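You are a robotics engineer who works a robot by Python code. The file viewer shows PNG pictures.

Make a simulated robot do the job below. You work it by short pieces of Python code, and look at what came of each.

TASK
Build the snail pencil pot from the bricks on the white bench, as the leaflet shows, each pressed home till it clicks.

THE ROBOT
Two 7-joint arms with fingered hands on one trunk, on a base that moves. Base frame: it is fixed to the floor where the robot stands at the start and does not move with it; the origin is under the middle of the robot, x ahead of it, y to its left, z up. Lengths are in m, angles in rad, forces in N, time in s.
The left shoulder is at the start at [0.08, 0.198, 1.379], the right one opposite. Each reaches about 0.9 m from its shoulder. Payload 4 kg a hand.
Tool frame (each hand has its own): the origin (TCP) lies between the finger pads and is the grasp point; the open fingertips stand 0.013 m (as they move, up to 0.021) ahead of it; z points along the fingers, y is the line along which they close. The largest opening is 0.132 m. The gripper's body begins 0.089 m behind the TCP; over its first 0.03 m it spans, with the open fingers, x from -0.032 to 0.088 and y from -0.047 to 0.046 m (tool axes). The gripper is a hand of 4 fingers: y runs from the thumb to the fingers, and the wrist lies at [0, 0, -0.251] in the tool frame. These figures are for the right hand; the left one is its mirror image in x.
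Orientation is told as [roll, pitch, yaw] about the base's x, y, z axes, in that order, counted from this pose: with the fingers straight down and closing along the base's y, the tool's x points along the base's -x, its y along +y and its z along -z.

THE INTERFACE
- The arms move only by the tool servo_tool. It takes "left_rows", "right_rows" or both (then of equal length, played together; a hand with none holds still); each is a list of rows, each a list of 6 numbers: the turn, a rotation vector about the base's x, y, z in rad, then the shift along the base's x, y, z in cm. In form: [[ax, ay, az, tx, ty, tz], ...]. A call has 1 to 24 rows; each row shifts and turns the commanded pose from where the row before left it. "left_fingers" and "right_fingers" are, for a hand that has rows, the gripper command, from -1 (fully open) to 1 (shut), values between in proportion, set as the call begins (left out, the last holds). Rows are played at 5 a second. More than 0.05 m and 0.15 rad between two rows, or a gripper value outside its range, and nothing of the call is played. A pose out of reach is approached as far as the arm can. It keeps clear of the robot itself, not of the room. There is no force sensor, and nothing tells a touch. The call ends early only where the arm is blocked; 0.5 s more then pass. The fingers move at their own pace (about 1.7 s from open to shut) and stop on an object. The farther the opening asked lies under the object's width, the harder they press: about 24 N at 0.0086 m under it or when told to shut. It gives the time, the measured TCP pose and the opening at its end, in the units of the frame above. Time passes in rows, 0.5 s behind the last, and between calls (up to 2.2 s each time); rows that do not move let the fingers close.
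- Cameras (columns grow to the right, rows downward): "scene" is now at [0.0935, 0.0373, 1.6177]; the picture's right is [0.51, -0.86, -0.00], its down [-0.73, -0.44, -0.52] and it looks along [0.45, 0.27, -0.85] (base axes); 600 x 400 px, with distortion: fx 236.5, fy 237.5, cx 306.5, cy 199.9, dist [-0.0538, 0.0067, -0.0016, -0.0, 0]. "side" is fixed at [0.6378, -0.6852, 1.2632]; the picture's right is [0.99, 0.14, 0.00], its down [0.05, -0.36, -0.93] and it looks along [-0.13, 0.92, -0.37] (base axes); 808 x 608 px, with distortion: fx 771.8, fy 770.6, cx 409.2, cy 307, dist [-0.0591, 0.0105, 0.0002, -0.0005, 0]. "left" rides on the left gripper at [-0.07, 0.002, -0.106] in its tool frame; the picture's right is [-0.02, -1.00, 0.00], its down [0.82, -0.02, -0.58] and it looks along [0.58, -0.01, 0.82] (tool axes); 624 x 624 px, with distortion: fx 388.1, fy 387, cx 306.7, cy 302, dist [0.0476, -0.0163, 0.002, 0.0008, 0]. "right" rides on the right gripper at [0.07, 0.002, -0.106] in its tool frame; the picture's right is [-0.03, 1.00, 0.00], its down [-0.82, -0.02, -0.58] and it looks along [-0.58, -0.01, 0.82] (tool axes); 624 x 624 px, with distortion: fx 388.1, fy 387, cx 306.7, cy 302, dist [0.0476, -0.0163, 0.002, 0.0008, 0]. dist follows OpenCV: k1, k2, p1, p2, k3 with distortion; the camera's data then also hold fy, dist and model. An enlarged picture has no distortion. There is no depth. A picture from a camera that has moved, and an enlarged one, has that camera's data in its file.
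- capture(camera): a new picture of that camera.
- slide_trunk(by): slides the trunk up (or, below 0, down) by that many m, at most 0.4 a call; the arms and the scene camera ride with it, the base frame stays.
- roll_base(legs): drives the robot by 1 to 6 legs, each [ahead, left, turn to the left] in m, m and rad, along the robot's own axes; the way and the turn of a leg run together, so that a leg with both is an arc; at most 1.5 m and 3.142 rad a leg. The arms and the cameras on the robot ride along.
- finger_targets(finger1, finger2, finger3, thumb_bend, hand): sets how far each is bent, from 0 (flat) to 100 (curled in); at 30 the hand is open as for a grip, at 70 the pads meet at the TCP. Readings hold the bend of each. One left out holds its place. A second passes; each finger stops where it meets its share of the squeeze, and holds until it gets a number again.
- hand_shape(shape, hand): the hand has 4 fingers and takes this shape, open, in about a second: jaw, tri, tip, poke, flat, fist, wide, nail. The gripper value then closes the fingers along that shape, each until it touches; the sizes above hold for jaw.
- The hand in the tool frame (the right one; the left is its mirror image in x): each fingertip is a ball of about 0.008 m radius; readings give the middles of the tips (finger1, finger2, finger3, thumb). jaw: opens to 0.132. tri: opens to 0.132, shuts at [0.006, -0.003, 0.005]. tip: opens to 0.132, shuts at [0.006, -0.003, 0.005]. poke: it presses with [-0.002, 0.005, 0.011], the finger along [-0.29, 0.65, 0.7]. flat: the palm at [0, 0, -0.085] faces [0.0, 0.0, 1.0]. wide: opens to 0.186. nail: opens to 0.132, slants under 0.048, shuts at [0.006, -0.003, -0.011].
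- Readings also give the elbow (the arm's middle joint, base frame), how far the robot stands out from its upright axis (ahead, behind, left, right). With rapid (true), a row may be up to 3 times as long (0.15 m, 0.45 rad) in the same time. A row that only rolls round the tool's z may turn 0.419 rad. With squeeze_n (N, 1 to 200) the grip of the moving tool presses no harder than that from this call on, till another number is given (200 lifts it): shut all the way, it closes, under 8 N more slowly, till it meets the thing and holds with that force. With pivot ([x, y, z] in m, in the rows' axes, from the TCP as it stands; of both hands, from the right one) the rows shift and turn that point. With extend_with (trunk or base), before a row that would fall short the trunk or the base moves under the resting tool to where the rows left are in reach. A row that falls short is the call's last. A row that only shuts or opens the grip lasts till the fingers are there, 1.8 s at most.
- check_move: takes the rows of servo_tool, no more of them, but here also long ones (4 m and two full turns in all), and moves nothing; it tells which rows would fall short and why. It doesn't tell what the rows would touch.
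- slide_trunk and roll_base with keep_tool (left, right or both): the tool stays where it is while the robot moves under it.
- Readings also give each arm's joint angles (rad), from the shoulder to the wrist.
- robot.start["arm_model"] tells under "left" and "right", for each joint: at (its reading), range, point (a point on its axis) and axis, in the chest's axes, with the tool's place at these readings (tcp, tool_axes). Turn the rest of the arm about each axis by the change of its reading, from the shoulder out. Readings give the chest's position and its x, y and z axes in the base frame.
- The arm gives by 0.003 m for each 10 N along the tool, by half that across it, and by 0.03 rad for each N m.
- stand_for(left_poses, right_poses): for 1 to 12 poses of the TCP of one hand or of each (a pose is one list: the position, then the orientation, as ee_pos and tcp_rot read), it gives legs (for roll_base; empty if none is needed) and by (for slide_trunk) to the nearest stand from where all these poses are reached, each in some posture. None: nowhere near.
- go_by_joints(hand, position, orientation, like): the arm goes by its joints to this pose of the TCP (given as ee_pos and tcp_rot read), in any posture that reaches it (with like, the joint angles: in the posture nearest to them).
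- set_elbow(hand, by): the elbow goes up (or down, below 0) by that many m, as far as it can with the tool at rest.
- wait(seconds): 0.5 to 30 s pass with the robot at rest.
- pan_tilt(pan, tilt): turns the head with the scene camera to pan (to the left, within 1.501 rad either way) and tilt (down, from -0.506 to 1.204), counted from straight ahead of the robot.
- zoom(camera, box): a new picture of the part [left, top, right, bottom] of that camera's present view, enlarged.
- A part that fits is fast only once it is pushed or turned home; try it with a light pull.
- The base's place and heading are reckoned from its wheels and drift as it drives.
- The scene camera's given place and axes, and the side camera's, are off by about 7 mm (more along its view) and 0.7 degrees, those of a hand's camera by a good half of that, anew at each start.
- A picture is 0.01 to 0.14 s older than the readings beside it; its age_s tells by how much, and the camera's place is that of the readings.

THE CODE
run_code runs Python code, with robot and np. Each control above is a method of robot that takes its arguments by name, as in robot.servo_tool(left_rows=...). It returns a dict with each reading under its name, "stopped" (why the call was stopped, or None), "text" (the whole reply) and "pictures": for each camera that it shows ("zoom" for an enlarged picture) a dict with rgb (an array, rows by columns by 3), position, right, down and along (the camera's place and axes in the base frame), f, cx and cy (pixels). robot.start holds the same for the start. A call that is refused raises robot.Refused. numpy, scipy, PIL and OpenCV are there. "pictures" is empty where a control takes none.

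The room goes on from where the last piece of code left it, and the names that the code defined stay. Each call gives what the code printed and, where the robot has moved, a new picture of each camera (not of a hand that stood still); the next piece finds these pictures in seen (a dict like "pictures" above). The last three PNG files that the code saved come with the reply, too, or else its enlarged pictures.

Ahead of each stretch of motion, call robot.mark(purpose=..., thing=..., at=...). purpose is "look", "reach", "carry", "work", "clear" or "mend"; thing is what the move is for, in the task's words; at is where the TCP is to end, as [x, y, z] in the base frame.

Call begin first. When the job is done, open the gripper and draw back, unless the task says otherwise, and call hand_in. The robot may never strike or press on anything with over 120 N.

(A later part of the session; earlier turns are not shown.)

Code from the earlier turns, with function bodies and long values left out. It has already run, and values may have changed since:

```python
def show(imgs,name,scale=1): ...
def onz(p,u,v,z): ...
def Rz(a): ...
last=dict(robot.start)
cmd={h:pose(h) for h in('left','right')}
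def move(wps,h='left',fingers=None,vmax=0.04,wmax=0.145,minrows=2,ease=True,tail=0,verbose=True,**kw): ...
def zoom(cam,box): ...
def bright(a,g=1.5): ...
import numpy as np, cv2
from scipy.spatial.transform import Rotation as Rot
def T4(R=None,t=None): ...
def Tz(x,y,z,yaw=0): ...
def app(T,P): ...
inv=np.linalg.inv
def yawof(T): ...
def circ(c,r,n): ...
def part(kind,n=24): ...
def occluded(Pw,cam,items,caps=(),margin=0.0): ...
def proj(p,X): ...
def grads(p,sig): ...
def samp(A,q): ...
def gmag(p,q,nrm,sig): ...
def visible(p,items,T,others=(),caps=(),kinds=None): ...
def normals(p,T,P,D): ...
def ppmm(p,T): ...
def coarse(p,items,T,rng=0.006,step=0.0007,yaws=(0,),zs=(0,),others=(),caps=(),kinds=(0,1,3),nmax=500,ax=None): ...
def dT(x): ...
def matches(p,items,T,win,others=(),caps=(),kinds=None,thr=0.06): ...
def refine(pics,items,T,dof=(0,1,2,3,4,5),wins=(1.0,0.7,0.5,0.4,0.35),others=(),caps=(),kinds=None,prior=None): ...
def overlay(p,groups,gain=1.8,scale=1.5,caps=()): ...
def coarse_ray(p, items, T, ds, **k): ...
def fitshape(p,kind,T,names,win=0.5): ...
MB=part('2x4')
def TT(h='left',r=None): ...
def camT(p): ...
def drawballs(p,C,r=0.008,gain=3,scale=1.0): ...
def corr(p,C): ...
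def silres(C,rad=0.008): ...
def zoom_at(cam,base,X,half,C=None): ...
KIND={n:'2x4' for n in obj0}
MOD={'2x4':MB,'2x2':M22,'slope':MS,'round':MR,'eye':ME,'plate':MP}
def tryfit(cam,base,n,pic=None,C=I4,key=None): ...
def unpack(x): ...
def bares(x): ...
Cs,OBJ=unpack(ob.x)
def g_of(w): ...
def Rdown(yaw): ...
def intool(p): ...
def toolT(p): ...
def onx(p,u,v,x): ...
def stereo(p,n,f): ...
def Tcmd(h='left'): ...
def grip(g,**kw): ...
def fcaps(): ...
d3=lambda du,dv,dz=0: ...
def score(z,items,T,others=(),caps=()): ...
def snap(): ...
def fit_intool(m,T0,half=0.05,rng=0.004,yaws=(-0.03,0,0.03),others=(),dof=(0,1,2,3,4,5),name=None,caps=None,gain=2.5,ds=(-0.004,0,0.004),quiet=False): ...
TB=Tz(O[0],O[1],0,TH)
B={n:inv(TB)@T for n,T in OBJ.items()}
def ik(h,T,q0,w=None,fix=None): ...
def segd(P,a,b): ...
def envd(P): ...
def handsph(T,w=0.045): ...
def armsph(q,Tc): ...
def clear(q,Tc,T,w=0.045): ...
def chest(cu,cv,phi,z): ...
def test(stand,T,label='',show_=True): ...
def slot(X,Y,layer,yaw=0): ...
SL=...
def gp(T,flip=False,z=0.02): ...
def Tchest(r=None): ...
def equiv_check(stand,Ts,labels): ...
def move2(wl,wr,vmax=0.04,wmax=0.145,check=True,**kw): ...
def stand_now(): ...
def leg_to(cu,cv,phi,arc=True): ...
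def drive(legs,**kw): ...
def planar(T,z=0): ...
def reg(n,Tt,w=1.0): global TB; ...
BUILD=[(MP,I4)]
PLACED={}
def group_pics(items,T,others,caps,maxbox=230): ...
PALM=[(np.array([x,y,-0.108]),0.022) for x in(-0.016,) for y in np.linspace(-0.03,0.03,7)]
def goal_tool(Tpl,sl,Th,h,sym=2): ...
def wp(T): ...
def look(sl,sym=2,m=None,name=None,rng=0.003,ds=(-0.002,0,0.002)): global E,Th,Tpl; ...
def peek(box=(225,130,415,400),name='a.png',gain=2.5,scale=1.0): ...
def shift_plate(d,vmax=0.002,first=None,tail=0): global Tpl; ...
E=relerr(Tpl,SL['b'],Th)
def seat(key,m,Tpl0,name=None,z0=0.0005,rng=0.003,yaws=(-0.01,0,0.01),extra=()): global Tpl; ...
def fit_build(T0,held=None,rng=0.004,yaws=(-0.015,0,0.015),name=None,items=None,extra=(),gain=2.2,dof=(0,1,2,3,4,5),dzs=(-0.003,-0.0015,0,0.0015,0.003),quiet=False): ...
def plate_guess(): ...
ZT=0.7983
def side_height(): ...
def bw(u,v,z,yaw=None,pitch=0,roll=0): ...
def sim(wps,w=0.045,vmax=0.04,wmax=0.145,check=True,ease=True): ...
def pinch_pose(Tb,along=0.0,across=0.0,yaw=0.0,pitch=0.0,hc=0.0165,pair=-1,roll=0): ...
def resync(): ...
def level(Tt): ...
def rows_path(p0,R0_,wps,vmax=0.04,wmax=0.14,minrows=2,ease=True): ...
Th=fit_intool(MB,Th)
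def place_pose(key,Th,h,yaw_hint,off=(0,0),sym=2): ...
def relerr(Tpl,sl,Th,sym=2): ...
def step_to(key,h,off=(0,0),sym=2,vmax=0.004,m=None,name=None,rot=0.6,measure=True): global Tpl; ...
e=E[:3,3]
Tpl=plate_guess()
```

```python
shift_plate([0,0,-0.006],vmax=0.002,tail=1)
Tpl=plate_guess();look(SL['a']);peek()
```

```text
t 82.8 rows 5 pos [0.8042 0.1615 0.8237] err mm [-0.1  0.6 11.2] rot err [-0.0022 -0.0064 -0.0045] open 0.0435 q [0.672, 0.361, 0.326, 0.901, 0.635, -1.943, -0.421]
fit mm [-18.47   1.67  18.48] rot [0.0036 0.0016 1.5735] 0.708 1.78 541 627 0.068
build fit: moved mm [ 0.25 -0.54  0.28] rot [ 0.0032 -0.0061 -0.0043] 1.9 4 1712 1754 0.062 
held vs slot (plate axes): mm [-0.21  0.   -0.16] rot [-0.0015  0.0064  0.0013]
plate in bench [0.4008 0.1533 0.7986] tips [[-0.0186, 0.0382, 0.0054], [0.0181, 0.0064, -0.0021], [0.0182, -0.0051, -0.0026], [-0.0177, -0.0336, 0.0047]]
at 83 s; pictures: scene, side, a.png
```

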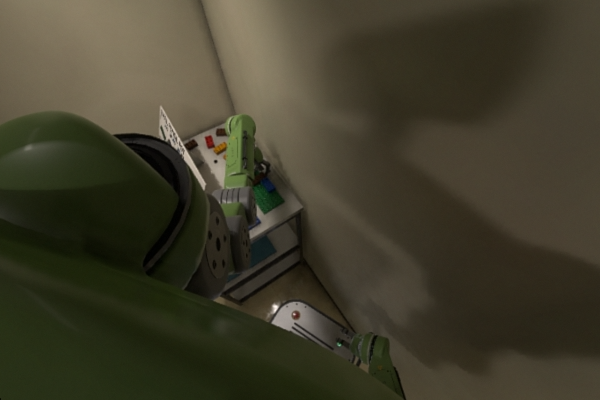

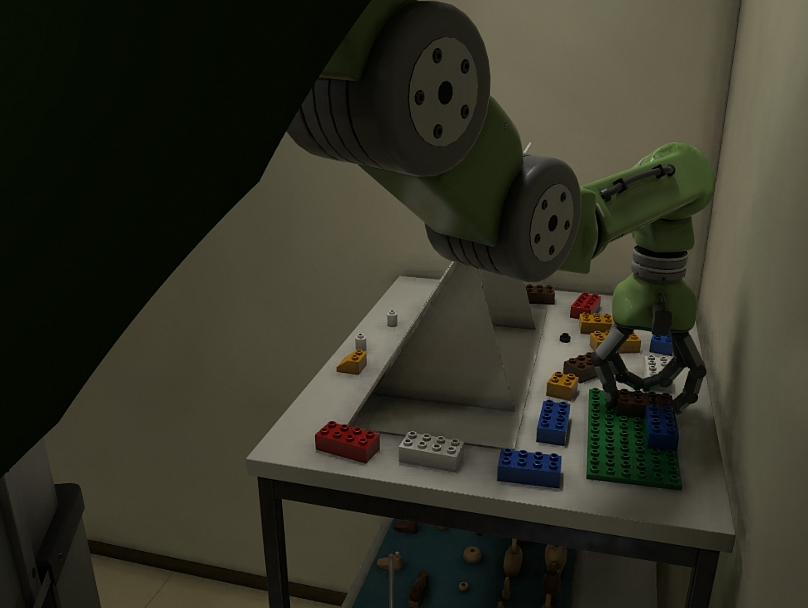

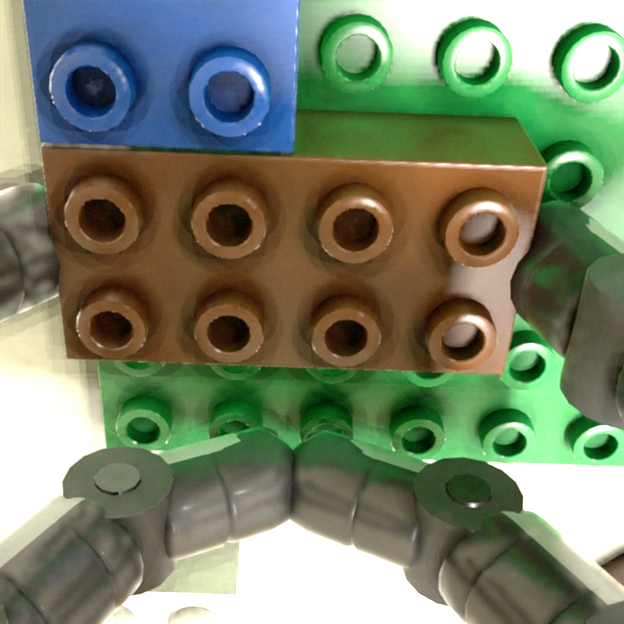

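```python
def release(w,unload,lift=0.03,side=None,thing="brick"):
    p,R=cmd['left']
    robot.mark(purpose="clear",thing=thing,at=[float(x) for x in p+[0,0,unload+lift]])
    r=move([(p+[0,0,unload],None)],vmax=0.004,ease=False,verbose=False)
    grip(g_of(w))
    p,R=cmd['left'];r=move([(p+[0,0,lift] if side is None else p+np.array(side)+[0,0,lift],None)],vmax=0.008)
def unload_amt(): return float(max(0,(TT()[2,3]+toolT(seen['left'])[2,3])/2-cmd['left'][0][2]-0.0007))
print(unload_amt())
release(0.075,unload_amt(),lift=0.032,thing="brown brick")
BUILD.append((MB,SL['a']));PLACED['a']='brownFront';del B['brownFront']
seat('a',MB,plate_guess(),name='a.png');reg('plate',Tpl)
rp=robot.capture(camera='right')['pictures']['right'];z=zoom('right',[0,0,624,330]);show(bright(z['rgb'],3),'b.png',1.5);zr_=corr(z,Cs['right'])
```

```text
0.010078176550346186
grip 85.4 0.0768 [[-0.0173, 0.0478, 0.0048], [0.0174, 0.0453, 0.0051], [0.0178, -0.0435, 0.005], [-0.0194, -0.0477, 0.0054]] [46.0, 48.0, 48.0, 47.0] None
t 87.1 rows 6 pos [0.8041 0.1618 0.8539] err mm [-0.2  0.9 -0.6] rot err [ 0.0001 -0.0035  0.0005] open 0.075 q [0.67, 0.295, 0.433, 0.962, 0.71, -2.086, -0.337]
build fit: moved mm [-1.06 -2.82 -0.61] rot [-0.0188  0.0161  0.0523] 1.51 4 1643 1984 0.127   <<< POOR
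a height mm 2.67 (res 0.131 ) free fit [-0.11  0.49  0.62] [-0.0196 -0.02    0.0081] 542 607 0.091
re-register by plate [-1.1 -2.8] 0.0521
at 87 s; pictures: scene, left, side, a.png, b.png
```

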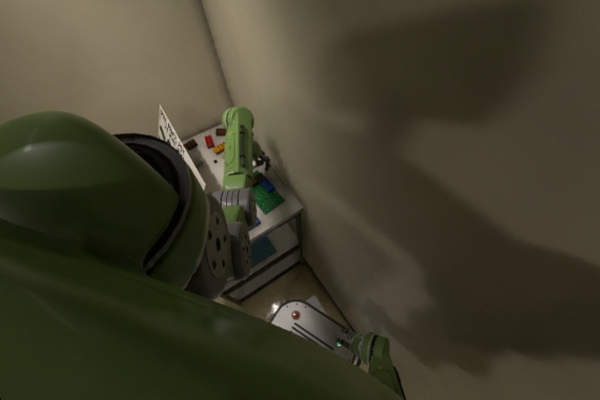

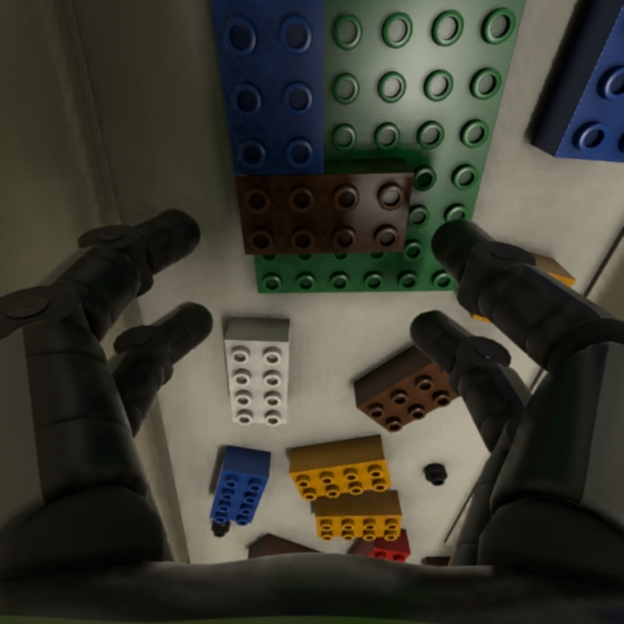

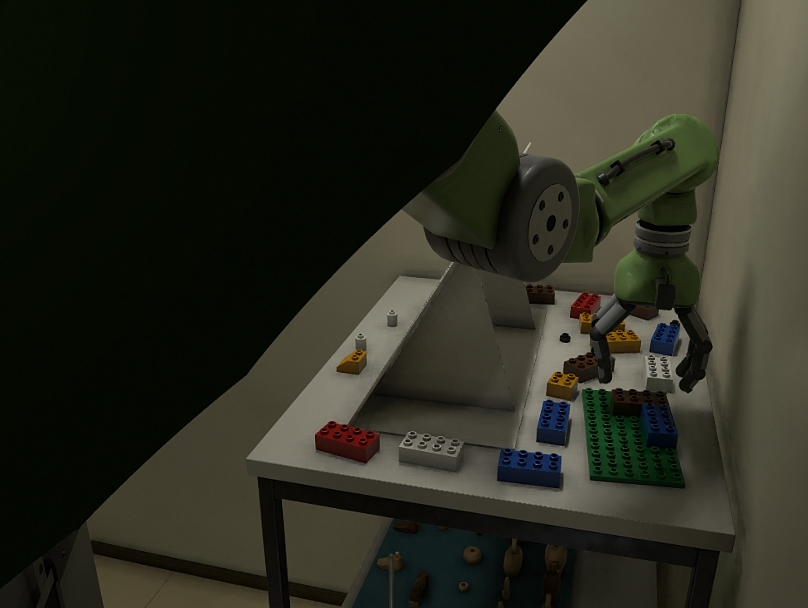

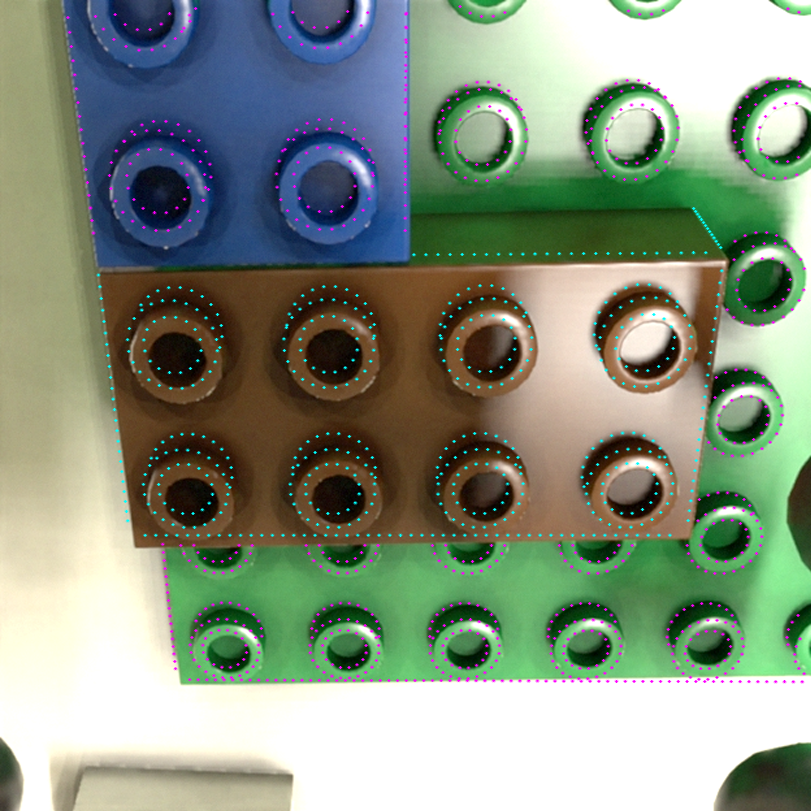

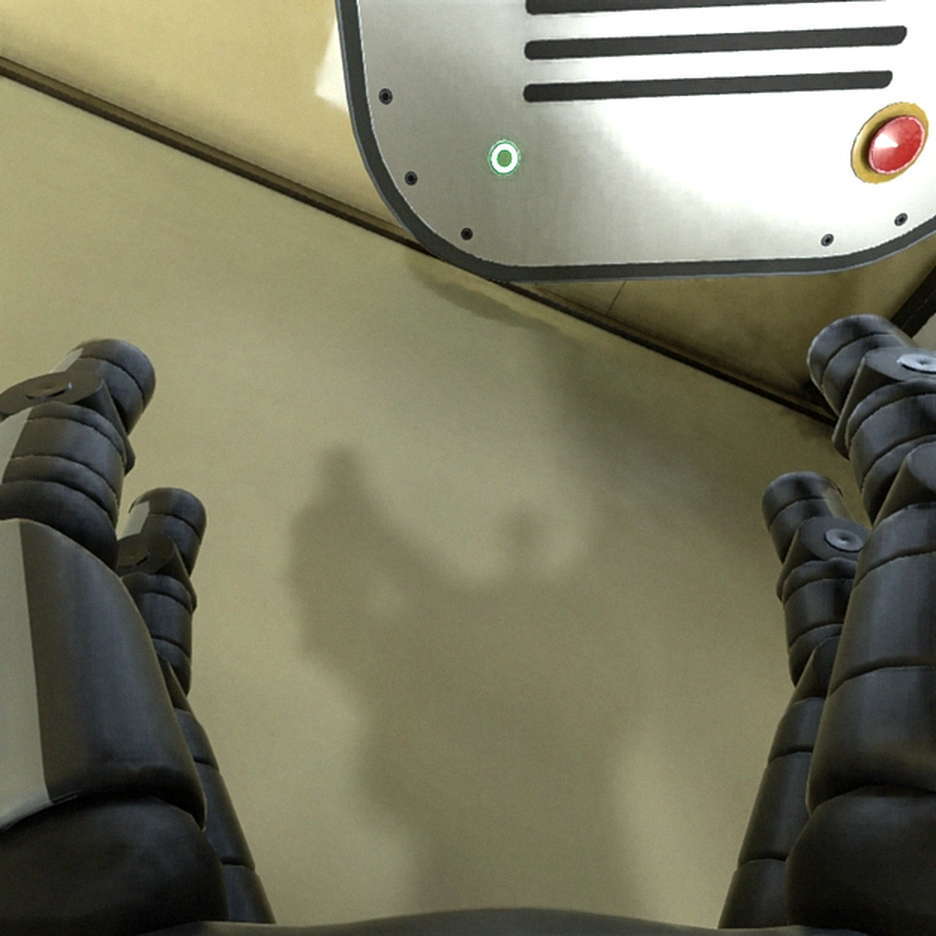

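```python
TB=planar(TB@B['plate']@inv(Tz(-0.0011,-0.0028,0,0.0521))@inv(B['plate']))
def regm(ns,rng=0.006,yaws=(-0.03,0,0.03),held=None,apply=True):
    """register the bench frame from untouched parts in the hand camera"""
    global TB
    A=[];Bp=[]
    for n in ns:
        m=MOD[KIND[n]];T0=inv(TT())@TB@B[n]
        oth=[(MOD[KIND[k]],inv(TT())@TB@B[k]) for k in B if k!=n and k!='plate']+([held] if held else [])
        T1=fit_intool(m,T0,rng=rng,yaws=yaws,dof=(0,1,5),ds=(0,),others=oth,caps=fcaps()+PALM,quiet=True)
        Tw=inv(TB)@TT()@T1;print(n,'offset mm',np.round((Tw[:2,3]-B[n][:2,3])*1000,1),round(yawof(inv(B[n])@Tw),4))
        for s in(-0.04,0.04):A.append(app(Tw,[s,0,0])[:2]);Bp.append(app(B[n],[s,0,0])[:2])
    A=np.array(A);Bp=np.array(Bp);a=A-A.mean(0);b=Bp-Bp.mean(0)
    t=np.arctan2((b[:,0]*a[:,1]-b[:,1]*a[:,0]).sum(),(a*b).sum());Rr=Rz(t)[:2,:2];d=A.mean(0)-Rr@Bp.mean(0)
    print('bench shift mm',np.round((A.mean(0)-Bp.mean(0))*1000,1),'turn',round(t,4))
    if apply:TB=planar(TB@Tz(d[0],d[1],0,t))
def upd_plate(Tpl):
    T=inv(TB)@TT()@Tpl;B['plate']=planar(T,ZT);print('plate at',B['plate'][:2,3],round(yawof(B['plate']),4),'z',round(T[2,3],4))
snap();regm(['whiteFar','yelB','blueFar'])
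Tpl=fit_build(plate_guess(),rng=0.006,yaws=np.arange(0,0.081,0.01),dzs=(-0.0015,0,0.0015));upd_plate(Tpl)
seat('a',MB,Tpl,name='a.png');seat('b',MB,Tpl)
for px in[(20,64),(300,183),(620,324),(780,395)]:print(app(inv(TB),onz(zr_,px[0]/1.5,px[1]/1.5,0)))
for px in[(345,100),(400,225),(500,279),(700,279),(850,268)]:
    X=onz(zr_,px[0]/1.5,px[1]/1.5,0.235);x,y,h=last['robot x, y, heading'];print(app(inv(TB),X),app(inv(Tz(x,y,0,h)),X))
print(stand_now())
```

```text
whiteFar offset mm [ 0.3 -0. ] -0.0012
yelB offset mm [ 0.5 -0.6] 0.0004
blueFar offset mm [ 0.6 -0.7] -0.002
bench shift mm [ 0.4 -0.4] turn -0.001
build fit: moved mm [-1.62 -2.58  0.9 ] rot [ 0.0027 -0.0056  0.0614] 2.96 4 2545 2619 0.063 
plate at [0.3986 0.1551] -1.4691 z 0.7992
build fit: moved mm [ 0.02  0.   -0.  ] rot [-0.0004  0.0002  0.0001] 1.87 4 1820 1874 0.063 
a height mm -0.03 (res 0.062 ) free fit [-0.04  0.19 -0.24] [0.004  0.0027 0.0009] 508 558 0.06
build fit: moved mm [-0.03 -0.01 -0.01] rot [-0.0003 -0.0004 -0.    ] 1.62 4 2268 2336 0.057 
b height mm -0.10 (res 0.087 ) free fit [ 0.17 -0.41  0.51] [-0.0172 -0.0032  0.0005] 412 424 0.072
[ 0.4988 -0.9345  0.    ]
[ 0.4981 -0.659   0.    ]
[ 0.5024 -0.2633  0.    ]
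[ 0.5056 -0.0215  0.    ]
[ 0.3833 -0.6017  0.235 ] [ 0.1069 -0.2336  0.235 ]
[ 0.4429 -0.5429  0.235 ] [ 0.1851 -0.2038  0.235 ]
[ 0.4506 -0.4586  0.235 ] [ 0.226  -0.1297  0.235 ]
[ 0.3919 -0.3158  0.235 ] [0.2297 0.0246 0.235 ]
[ 0.3415 -0.2151  0.235 ] [0.2241 0.137  0.235 ]
[ 0.1915 -0.4308  0.4141]
at 87 s; pictures: a.png
```

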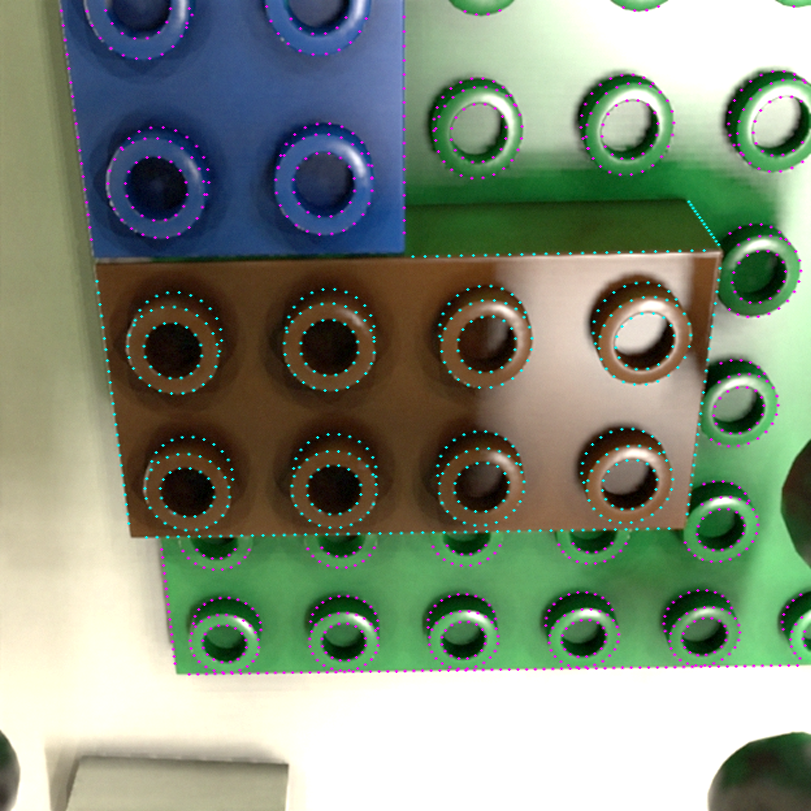

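```python
def boxd(P,T,a,b,h):
    Q=app(inv(T),P);d=np.abs(Q-[0,0,h/2])-[a,b,h/2]
    return np.linalg.norm(np.maximum(d,0),axis=1)+np.minimum(d.max(1),0)
DIM={'2x4':(0.032,0.016,0.0236),'2x2':(0.016,0.016,0.0236),'slope':(0.016,0.016,0.0236),'round':(0.008,0.008,0.0236),'eye':(0.008,0.008,0.011),'plate':(0.096,0.048,0.0115)}
SK=dict({k:'2x4' for k in SL},tail='slope',neck='2x2',s1='round',s2='round')
def finger_clear(Tw,w,skip=()):
    T=inv(TB)@Tw;P,r=handsph(T,w);out={}
    for n in B:
        if n not in skip:out[n]=(boxd(P,B[n],*DIM[KIND[n]])-r).min()
    for k in PLACED:
        if k not in skip:out[k]=(boxd(P,B['plate']@SL[k],*DIM[SK[k]])-r).min()
    e=(envd(P)-r[:,None]).min(0);out.update(wall=e[0],lwall=e[1],leaflet=e[2])
    print('hand clearance mm',{k:round(v*1000,1) for k,v in sorted(out.items(),key=lambda t:t[1])[:4]})
Tg=TB@pinch_pose(B['brownMid'],pair=0,hc=0.017);finger_clear(Tg,0.05,['brownMid'])
S15=(0.24,-0.40,0.05)
test((*S15,1.374),inv(TB)@Tg,'brownMid')
Tg2=TB@pinch_pose(B['blueMid'],along=-0.0128,pitch=0.52);finger_clear(Tg2,0.046,['blueMid']);test((*S15,1.374),inv(TB)@Tg2,'blueMid')
Tg3=TB@pinch_pose(B['plate']@SL['c'],along=0.0128,yaw=np.pi,pitch=0.52);test((*S15,1.374),inv(TB)@Tg3,'c')
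robot.mark(purpose="reach",thing="brown brick",at=[float(x) for x in Tg[:3,3]])
r=drive([leg_to(*S15)],keep_tool='left');print(last['left_joint angles'],last['stands out'])
```

```text
hand clearance mm {'plate': np.float64(15.3), 'whiteFar': np.float64(19.4), 'yel22': np.float64(21.9), 'yelB': np.float64(24.1)}
brownMid     r=0.51 err=0 q [ 1.45  0.47  0.15  0.95  0.61 -1.91 -1.6 ] arm [108. 262.  44.] hand [100. 256.  73.]
hand clearance mm {'plate': np.float64(0.3), 'leaflet': np.float64(22.0), 'a': np.float64(29.9), 'blueNear': np.float64(47.0)}
blueMid      r=0.35 err=0 q [ 1.5  -0.44  0.15  1.96  0.38 -1.36 -1.17] arm [124. 546.  56.] hand [131. 447.  22.]
c            r=0.39 err=0 q [ 1.27 -0.3   0.15  1.88  0.24 -1.47 -0.77] arm [ 79. 509.  96.] hand [ 78. 408.  60.]
t 91.9 stopped in leg 1: the robot was blocked (the scanner: something stands in the base's way); the commanded pose is now the measured one stand [ 0.2212 -0.4081  0.1761] hand [0.403  0.2212 0.8536]
[1.077, 0.077, 0.518, 1.175, 0.785, -2.208, -0.422] [0.365, 0.275, 0.644, 0.336]
at 92 s; pictures: scene, right, left, side
```

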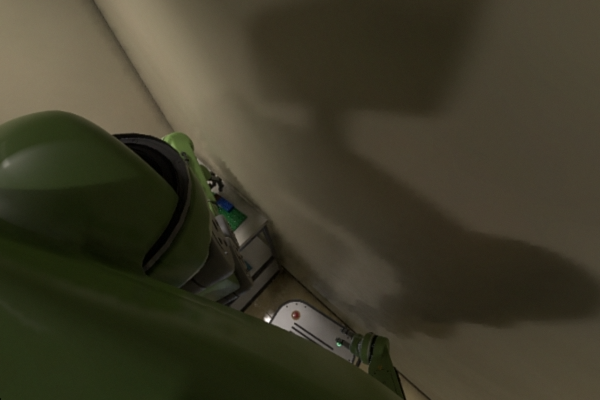

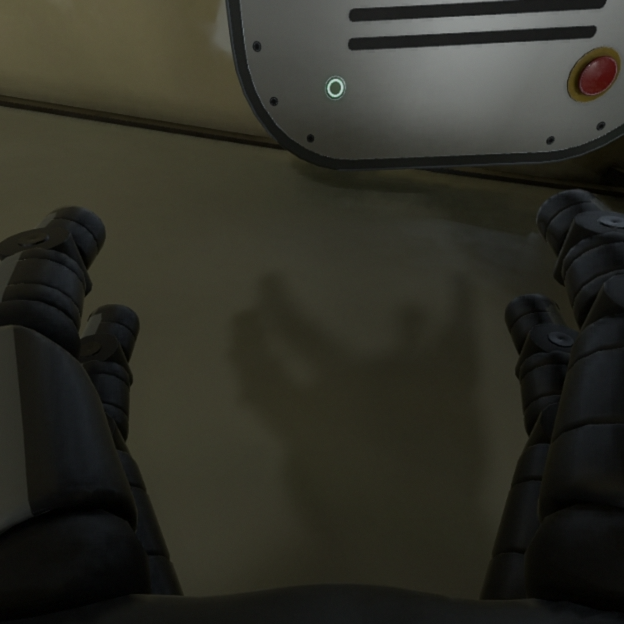

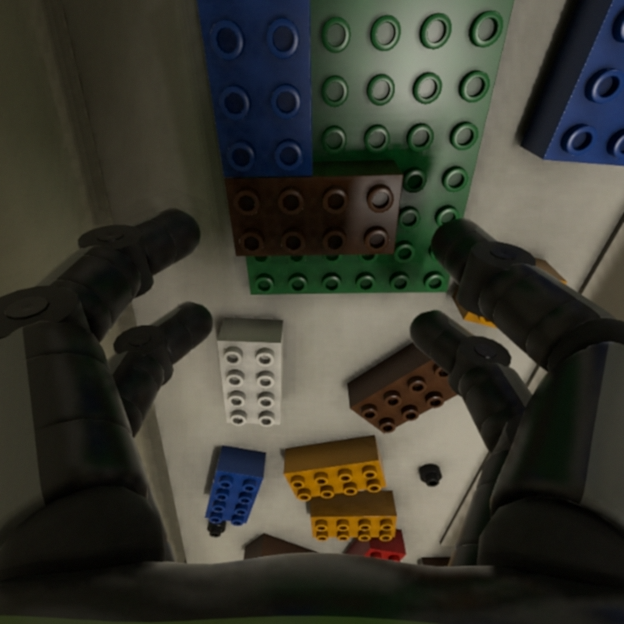

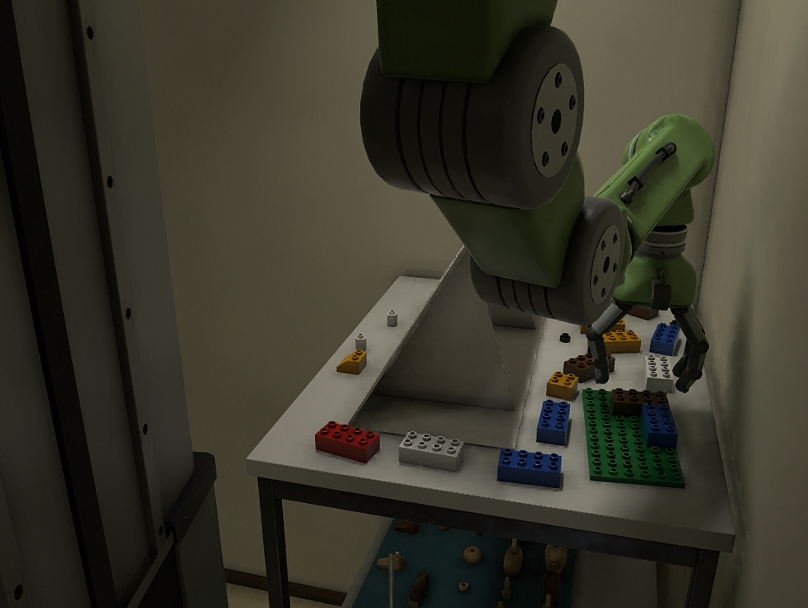

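```python
snap();regm(['whiteFar','yelB','blueFar'],rng=0.008);resync();print(stand_now())
def hover_fit(n,name='a.png',rng=0.006):
    m=MOD[KIND[n]];snap();oth=[(MOD[KIND[k]],inv(TT())@TB@B[k]) for k in B if k!=n and k!='plate']
    rd=len(m['studs'])==1
    T=fit_intool(m,inv(TT())@TB@B[n],name=name,rng=rng,others=oth,caps=fcaps()+PALM,dof=(0,1,2) if rd else (0,1,2,3,4,5),yaws=(0,) if rd else (-0.03,0,0.03),half=0.03 if rd else 0.05)
    Tb=inv(TB)@TT()@T;print(n,'vs map mm',np.round((Tb[:3,3]-B[n][:3,3])*1000,1),round(yawof(inv(B[n])@Tb),3));return T
Tg=TB@pinch_pose(B['brownMid'],pair=0,hc=0.017)
wps=[(Tg[:3,3]+[0,0,0.034],Tg[:3,:3])]
if sim(wps,w=0.075,vmax=0.03):
    r=move(wps,fingers=g_of(0.05),vmax=0.03,tail=1)
    Th=hover_fit('brownMid')
```

```text
whiteFar offset mm [-6.  1.] 0.0066
yelB offset mm [-6.3 -0.7] 0.0086
blueFar offset mm [-6.8 -0.6] 0.0054
bench shift mm [-6.4 -0.1] turn 0.0068
[ 0.2222 -0.4067  0.1693]
rows 9 min clearance mm [wall,left wall,leaflet] arm [ 51. 262.  28.] @ [0 8 8] hand [ 34. 252.  73.] @ [0 8 8] ik 0.0 q end [ 1.24  0.42  0.28  0.98  0.7  -2.07 -1.43]
t 94.4 rows 10 pos [0.7473 0.2568 0.8549] err mm [2.6 1.  0.6] rot err [-0.0013  0.0015 -0.004 ] open 0.0492 q [1.241, 0.415, 0.293, 0.97, 0.7, -2.068, -1.435]
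fit mm [-1.13 -1.71 55.93] rot [-0.0026 -0.0027 -0.0018] 0.815 2.85 597 619 0.056
brownMid vs map mm [0.3 1.5 0.7] -0.002
at 94 s; pictures: scene, left, side, a.png
```

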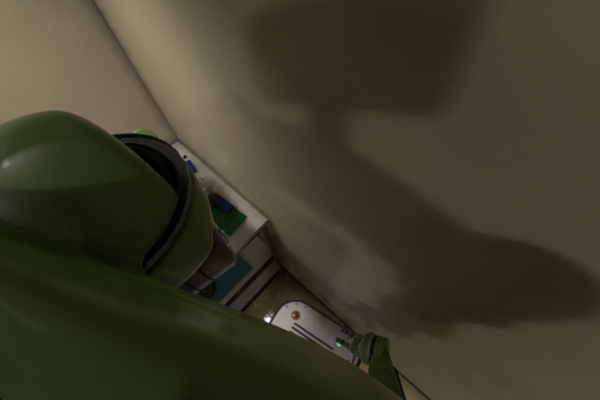

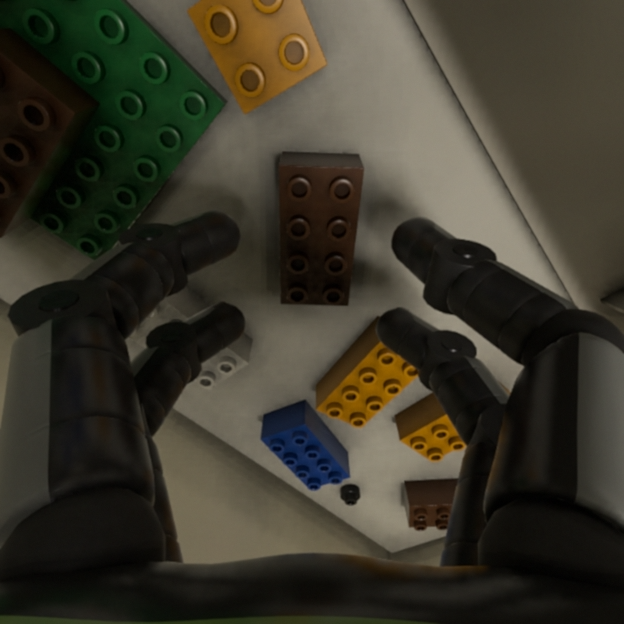

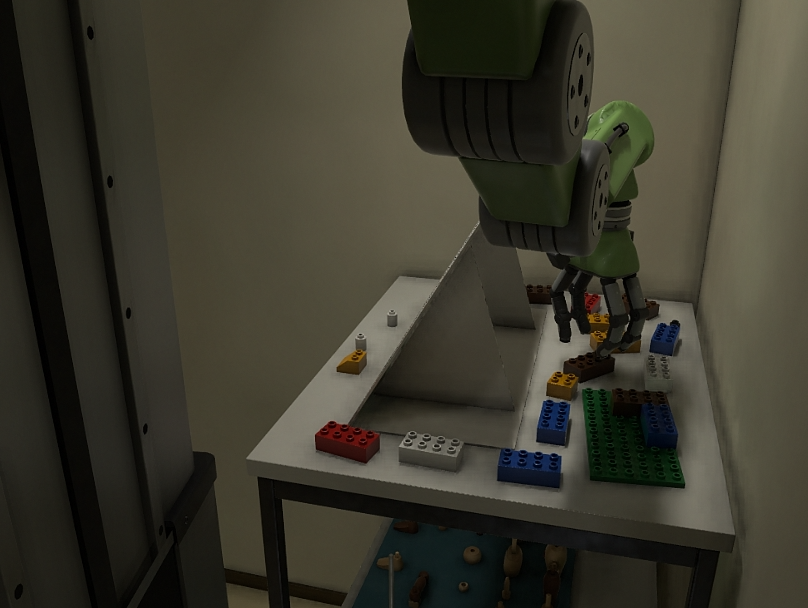

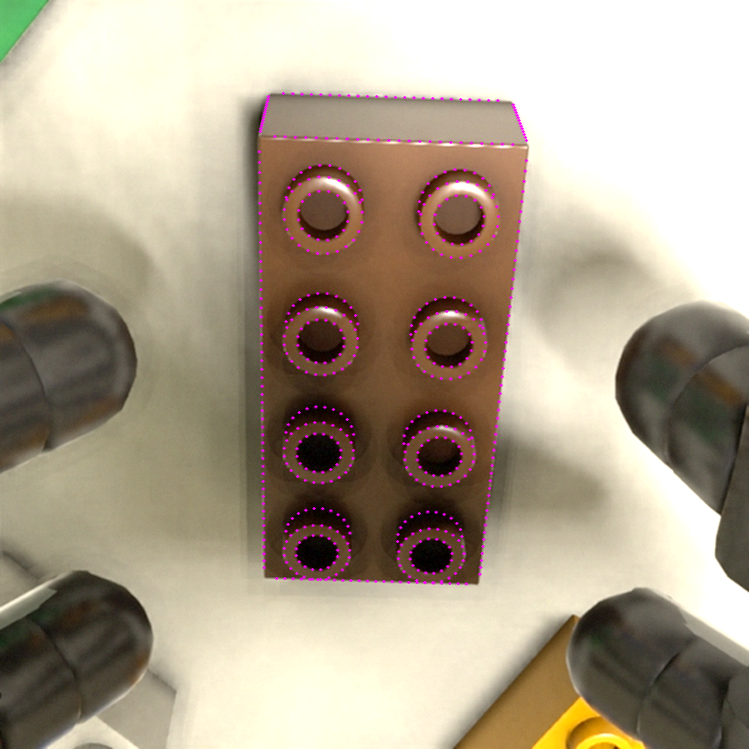

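```python
def pick(n,Tt,name='a.png',vmax=0.006,sq=None,**k):
    global Th
    m=MOD[KIND[n]];resync();Tb=level(Tt);Tg=pinch_pose(Tb,**k);p,R=cmd['left']
    mid=Tg[:3,3].copy();mid[2]=p[2]+0.25*(mid[2]-p[2])
    r=move([(mid,Tg[:3,:3]),wp(Tg)],vmax=vmax,wmax=0.03)
    grip(1.0,**({} if sq is None else dict(squeeze_n=sq)))
    snap();rd=len(m['studs'])==1
    Th=fit_intool(m,inv(Tg)@Tb,name=name,half=0.025 if rd else 0.05,dof=(0,1,2,3,4) if rd else (0,1,2,3,4,5),yaws=(0,) if rd else (-0.03,0,0.03));del B[n]
    return Th
pick('brownMid',Th,pair=0,hc=0.0172,name='b.png')
Tg=place_pose('d',Th,0.028,0.1,off=(0.0,-0.002));p,R=cmd['left']
wps=[(p+[0,0,0.045],None),(Tg[:3,3]+d3(0,0.01,0.018),Tg[:3,:3]),wp(Tg)]
if abs(Th[2,3]-0.02)<0.003 and sim(wps,w=0.032,vmax=0.03):
    robot.mark(purpose="carry",thing="brown brick",at=[float(x) for x in Tg[:3,3]-[0,0,0.028]])
    r=move(wps,vmax=0.03,tail=1)
    if not r['stopped']:
        Tpl=plate_guess();look(SL['d'],name='a.png',rng=0.005)
```

```text
t 96.1 rows 7 pos [0.7437 0.2556 0.8198] err mm [-1.  -1.3 -1.5] rot err [-0.0028  0.0002 -0.0058] open 0.0492 q [1.246, 0.454, 0.213, 0.911, 0.621, -1.92, -1.518]
grip 97.8 0.0271 [[-0.0178, 0.0217, 0.005], [0.0182, 0.0212, 0.0053], [0.0186, -0.0189, 0.0051], [-0.0193, -0.0189, 0.0041]] [62.0, 62.0, 64.0, 62.0] None
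fit mm [ 0.81  0.93 20.46] rot [0.0124 0.0001 0.0059] 0.826 2.75 540 566 0.061
rows 12 min clearance mm [wall,left wall,leaflet] arm [ 74. 261.  27.] @ [11  1  0] hand [ 79. 257.  59.] @ [11  0  5] ik 0.0 q end [ 1.08 -0.19  0.5   1.54  0.9  -2.38 -1.81]
t 100.5 rows 13 pos [0.7566 0.0823 0.8536] err mm [-1.1 -1.9 -0.2] rot err [-0.0047 -0.006  -0.0019] open 0.0271 q [1.084, -0.208, 0.538, 1.52, 0.899, -2.368, -1.831]
fit mm [ 0.89  0.87 20.52] rot [ 0.013  -0.0001  0.0052] 0.828 1.82 555 567 0.069
build fit: moved mm [-0.35  0.66  0.03] rot [-0.0037 -0.0024  0.0006] 2.41 6 1691 1884 0.051 
held vs slot (plate axes): mm [ 2.4  -3.61 27.56] rot [ 0.0097 -0.0016 -0.0017]
plate in bench [0.3993 0.1555 0.7983] tips [[-0.0178, 0.0217, 0.005], [0.0182, 0.0212, 0.0053], [0.0186, -0.0189, 0.0051], [-0.0193, -0.0189, 0.0041]]
at 101 s; pictures: scene, left, side, b.png, a.png
```

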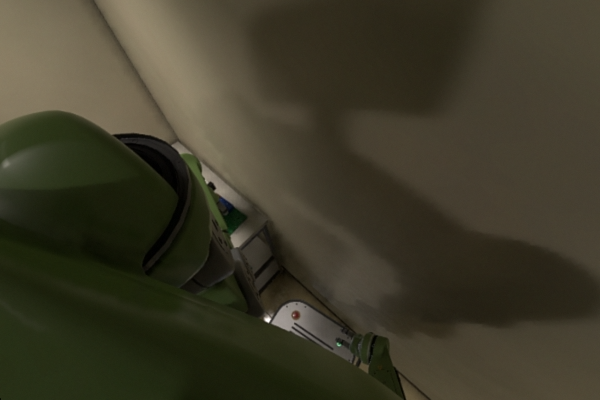

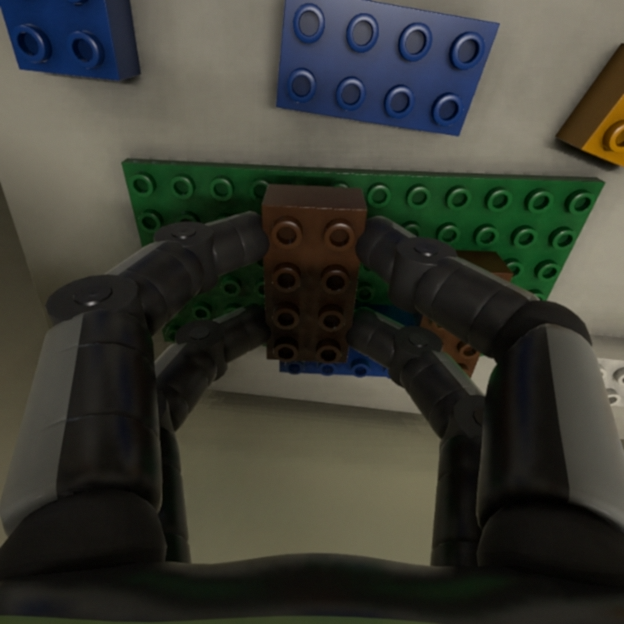

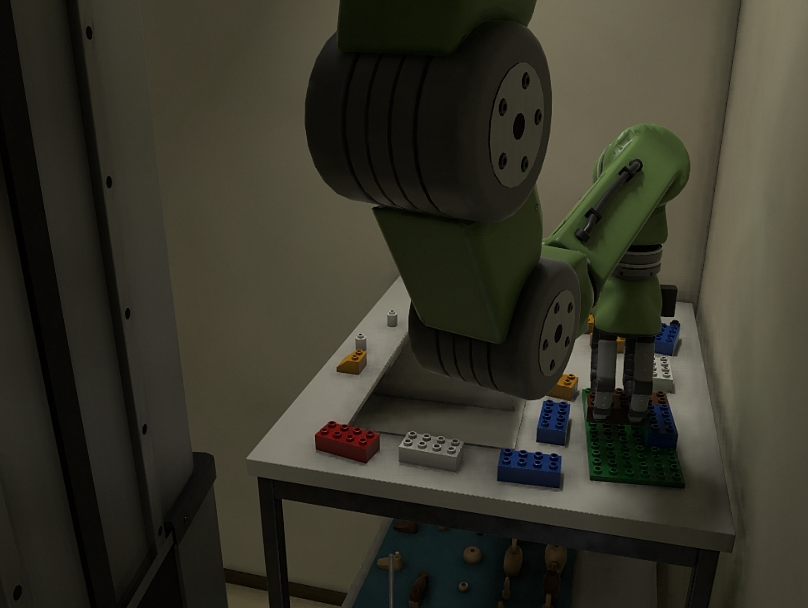

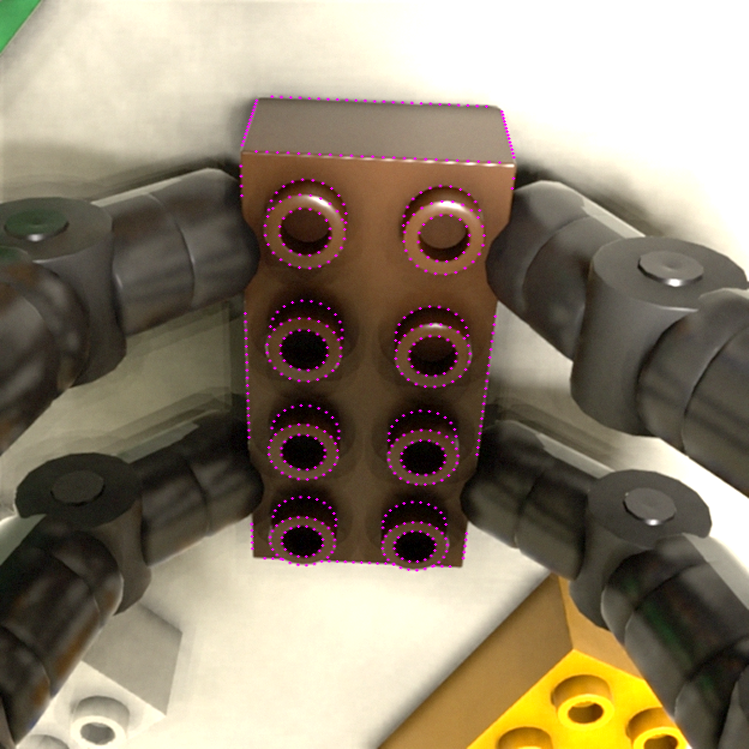

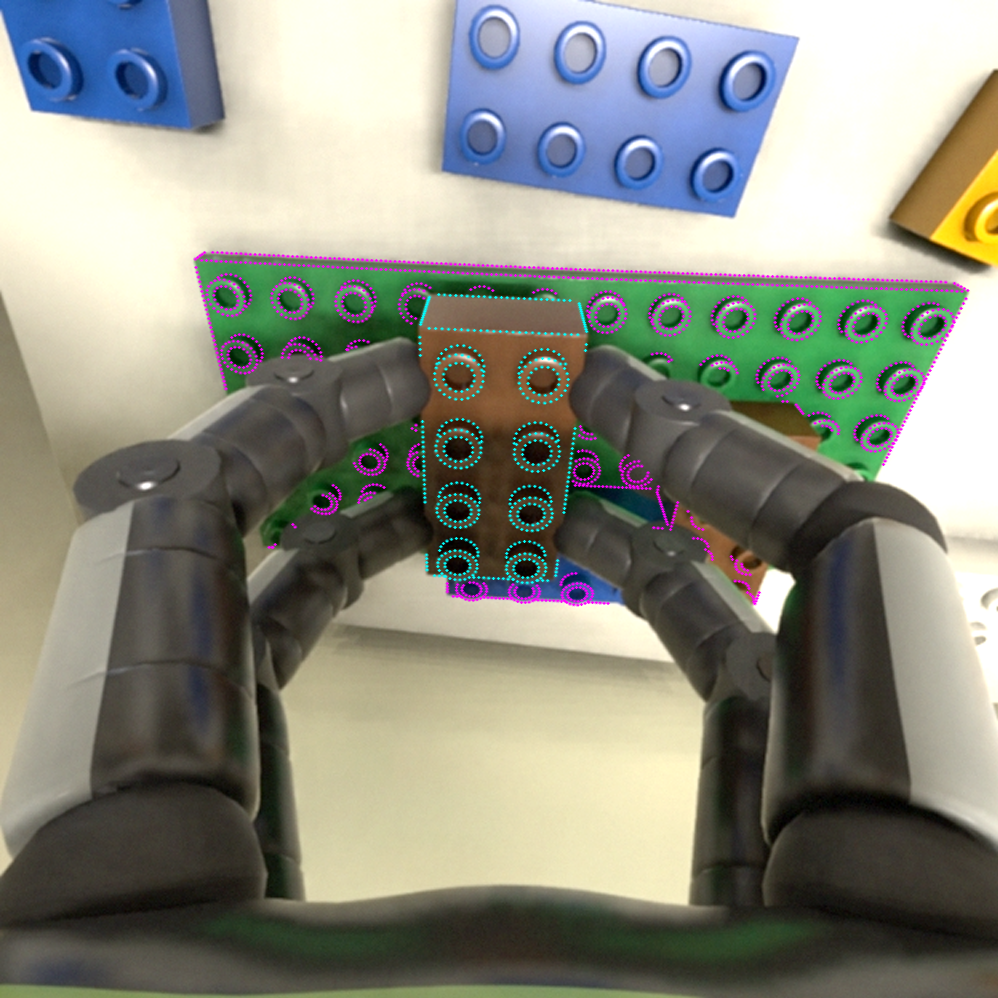

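```python
def engage(key,m=None,sym=2,h=0.0025):
    global Tpl
    e=E[:3,3]
    shift_plate([-e[0],-e[1],h-e[2]],first=[-e[0],-e[1],-0.0003],vmax=0.0012,tail=1)
    Tpl=Tpl@Tz(0,0,-0.001);look(SL[key],sym,m)
    return np.linalg.norm(E[:2,3])<0.0007 and E[2,3]<0.0042
def press(key,d,m=None,sym=2,vmax=0.0025):
    global Tpl
    Tk=Tpl.copy();h0=E[2,3]
    shift_plate([0,0,-d],vmax=vmax,tail=1)
    Tpl=plate_guess();look(SL[key],sym,m,ds=(-0.003,-0.0015,0,0.0015));return E[2,3]
def insert(key,off=(0,0),m=None,sym=2,thing='brick',d=0.017):
    upd_plate(Tpl)
    step_to(key,0.0065,off=off,m=m,sym=sym)
    if np.linalg.norm(E[:2,3])>0.003 or abs(E[2,3]-0.0065)>0.002:print('off, stop');return
    robot.mark(purpose="work",thing=thing,at=[float(x) for x in cmd['left'][0]-[0,0,E[2,3]]])
    if not engage(key,m,sym):print('not square, stop');return
    upd_plate(Tpl)
    return press(key,d,m,sym)
insert('d',off=(0,-0.0009),thing='brown brick');peek()
```

```text
plate at [0.3993 0.1555] -1.4686 z 0.7983
t 102.5 rows 7 pos [0.7588 0.0866 0.8328] err mm [-1.6  0.   0. ] rot err [ 0.0033 -0.006  -0.005 ] open 0.0271 q [1.073, -0.175, 0.473, 1.494, 0.819, -2.262, -1.895]
fit mm [ 0.9   0.78 20.45] rot [0.0166 0.0022 0.0044] 0.835 1.85 560 567 0.066
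build fit: moved mm [ 0.47 -0.31  0.41] rot [-0.0008 -0.0064  0.0005] 1.6 4 1647 1875 0.054 
held vs slot (plate axes): mm [-0.48 -0.6   6.05] rot [ 0.007   0.0094 -0.0003]
plate in bench [0.3981 0.1572 0.7991] tips [[-0.0178, 0.0217, 0.005], [0.0182, 0.0212, 0.0053], [0.0186, -0.0189, 0.0051], [-0.0193, -0.0189, 0.0041]]
t 103.6 rows 5 pos [0.7598 0.0851 0.8303] err mm [-1.1 -1.   1.1] rot err [ 0.0033 -0.007  -0.003 ] open 0.0274 q [1.073, -0.173, 0.466, 1.491, 0.812, -2.246, -1.902]
fit mm [ 0.9   0.79 20.32] rot [0.0092 0.0006 0.0054] 0.83 1.82 561 570 0.072
build fit: moved mm [ 0.03 -0.04  0.06] rot [-0.0011 -0.0006 -0.0017] 1.65 4 1647 1888 0.056 
held vs slot (plate axes): mm [-0.    0.09  3.53] rot [0.0066 0.0026 0.0003]
plate in bench [0.3986 0.1562 0.7992] tips [[-0.0186, 0.0206, 0.0049], [0.0182, 0.0212, 0.0053], [0.0186, -0.0189, 0.0051], [-0.0191, -0.0202, 0.0037]]
plate at [0.3986 0.1562] -1.4708 z 0.7992
t 105.3 rows 8 pos [0.7613 0.0853 0.8239] err mm [ 0.4 -0.8 11.7] rot err [ 0.0112 -0.0082 -0.006 ] open 0.0289 q [1.072, -0.157, 0.443, 1.478, 0.782, -2.204, -1.93]
fit mm [ 0.43  1.55 18.42] rot [-0.0026 -0.0087  0.0028] 0.844 1.84 563 569 0.061
build fit: moved mm [ 0.39  1.41 -0.34] rot [-0.0045 -0.003  -0.0009] 1.79 4 1581 1838 0.052 
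held vs slot (plate axes): mm [-0.01 -0.25  0.3 ] rot [-0.0023  0.0004  0.0008]
plate in bench [0.4001 0.156  0.798 ] tips [[-0.0186, 0.0211, 0.0043], [0.018, 0.0221, 0.003], [0.0172, -0.019, 0.0036], [-0.0188, -0.0184, 0.004]]
at 105 s; pictures: scene, left, side, a.png
```

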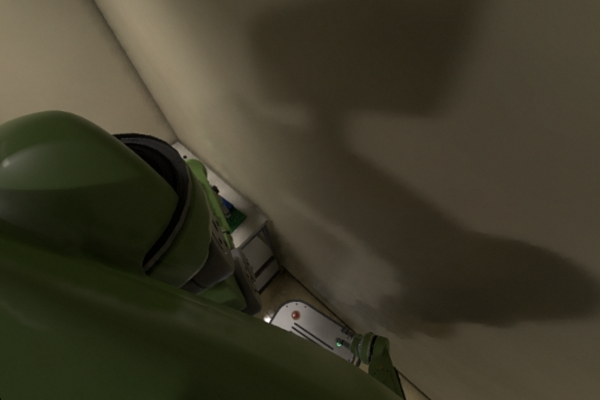

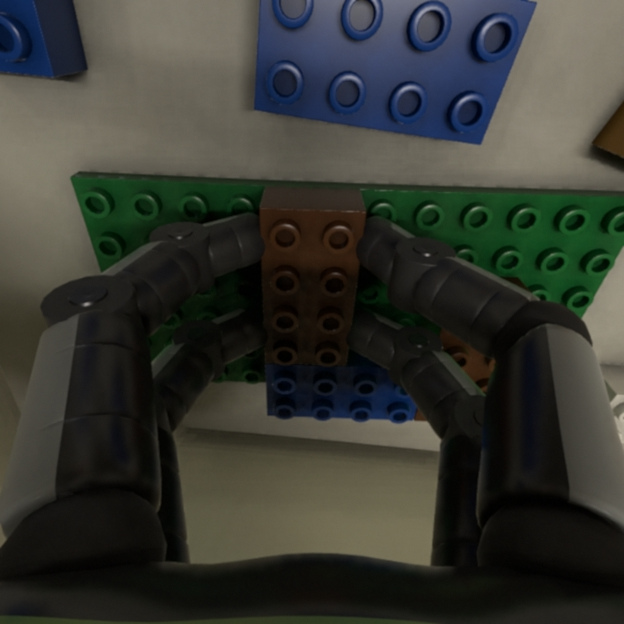

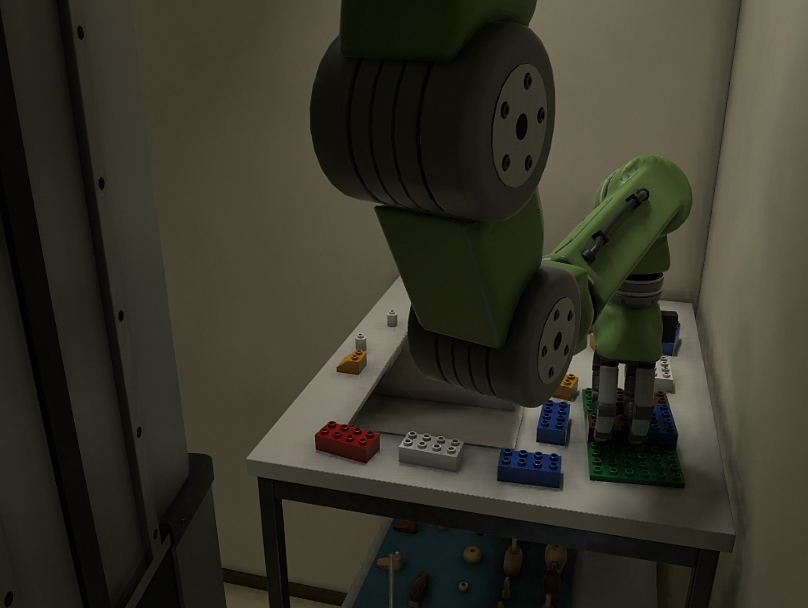

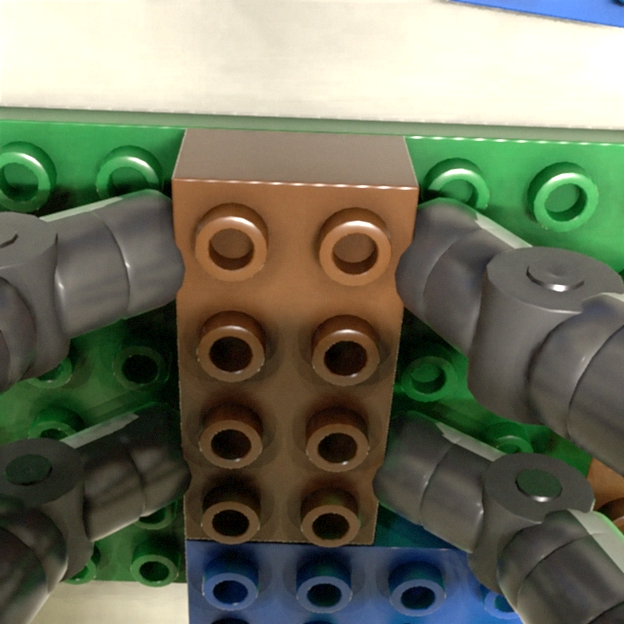

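```python
h=seat('d',MB,Tpl,name='a.png');peek((250,160,380,240),'b.png',gain=2.2,scale=1.5)
```

```text
build fit: moved mm [-0.  0.  0.] rot [ 0. -0. -0.] 1.64 4 1583 1839 0.052 
d height mm 0.02 (res 0.06 ) free fit [-0.14  0.    0.18] [0.0004 0.0013 0.0007] 539 546 0.059
at 105 s; pictures: a.png, b.png
```

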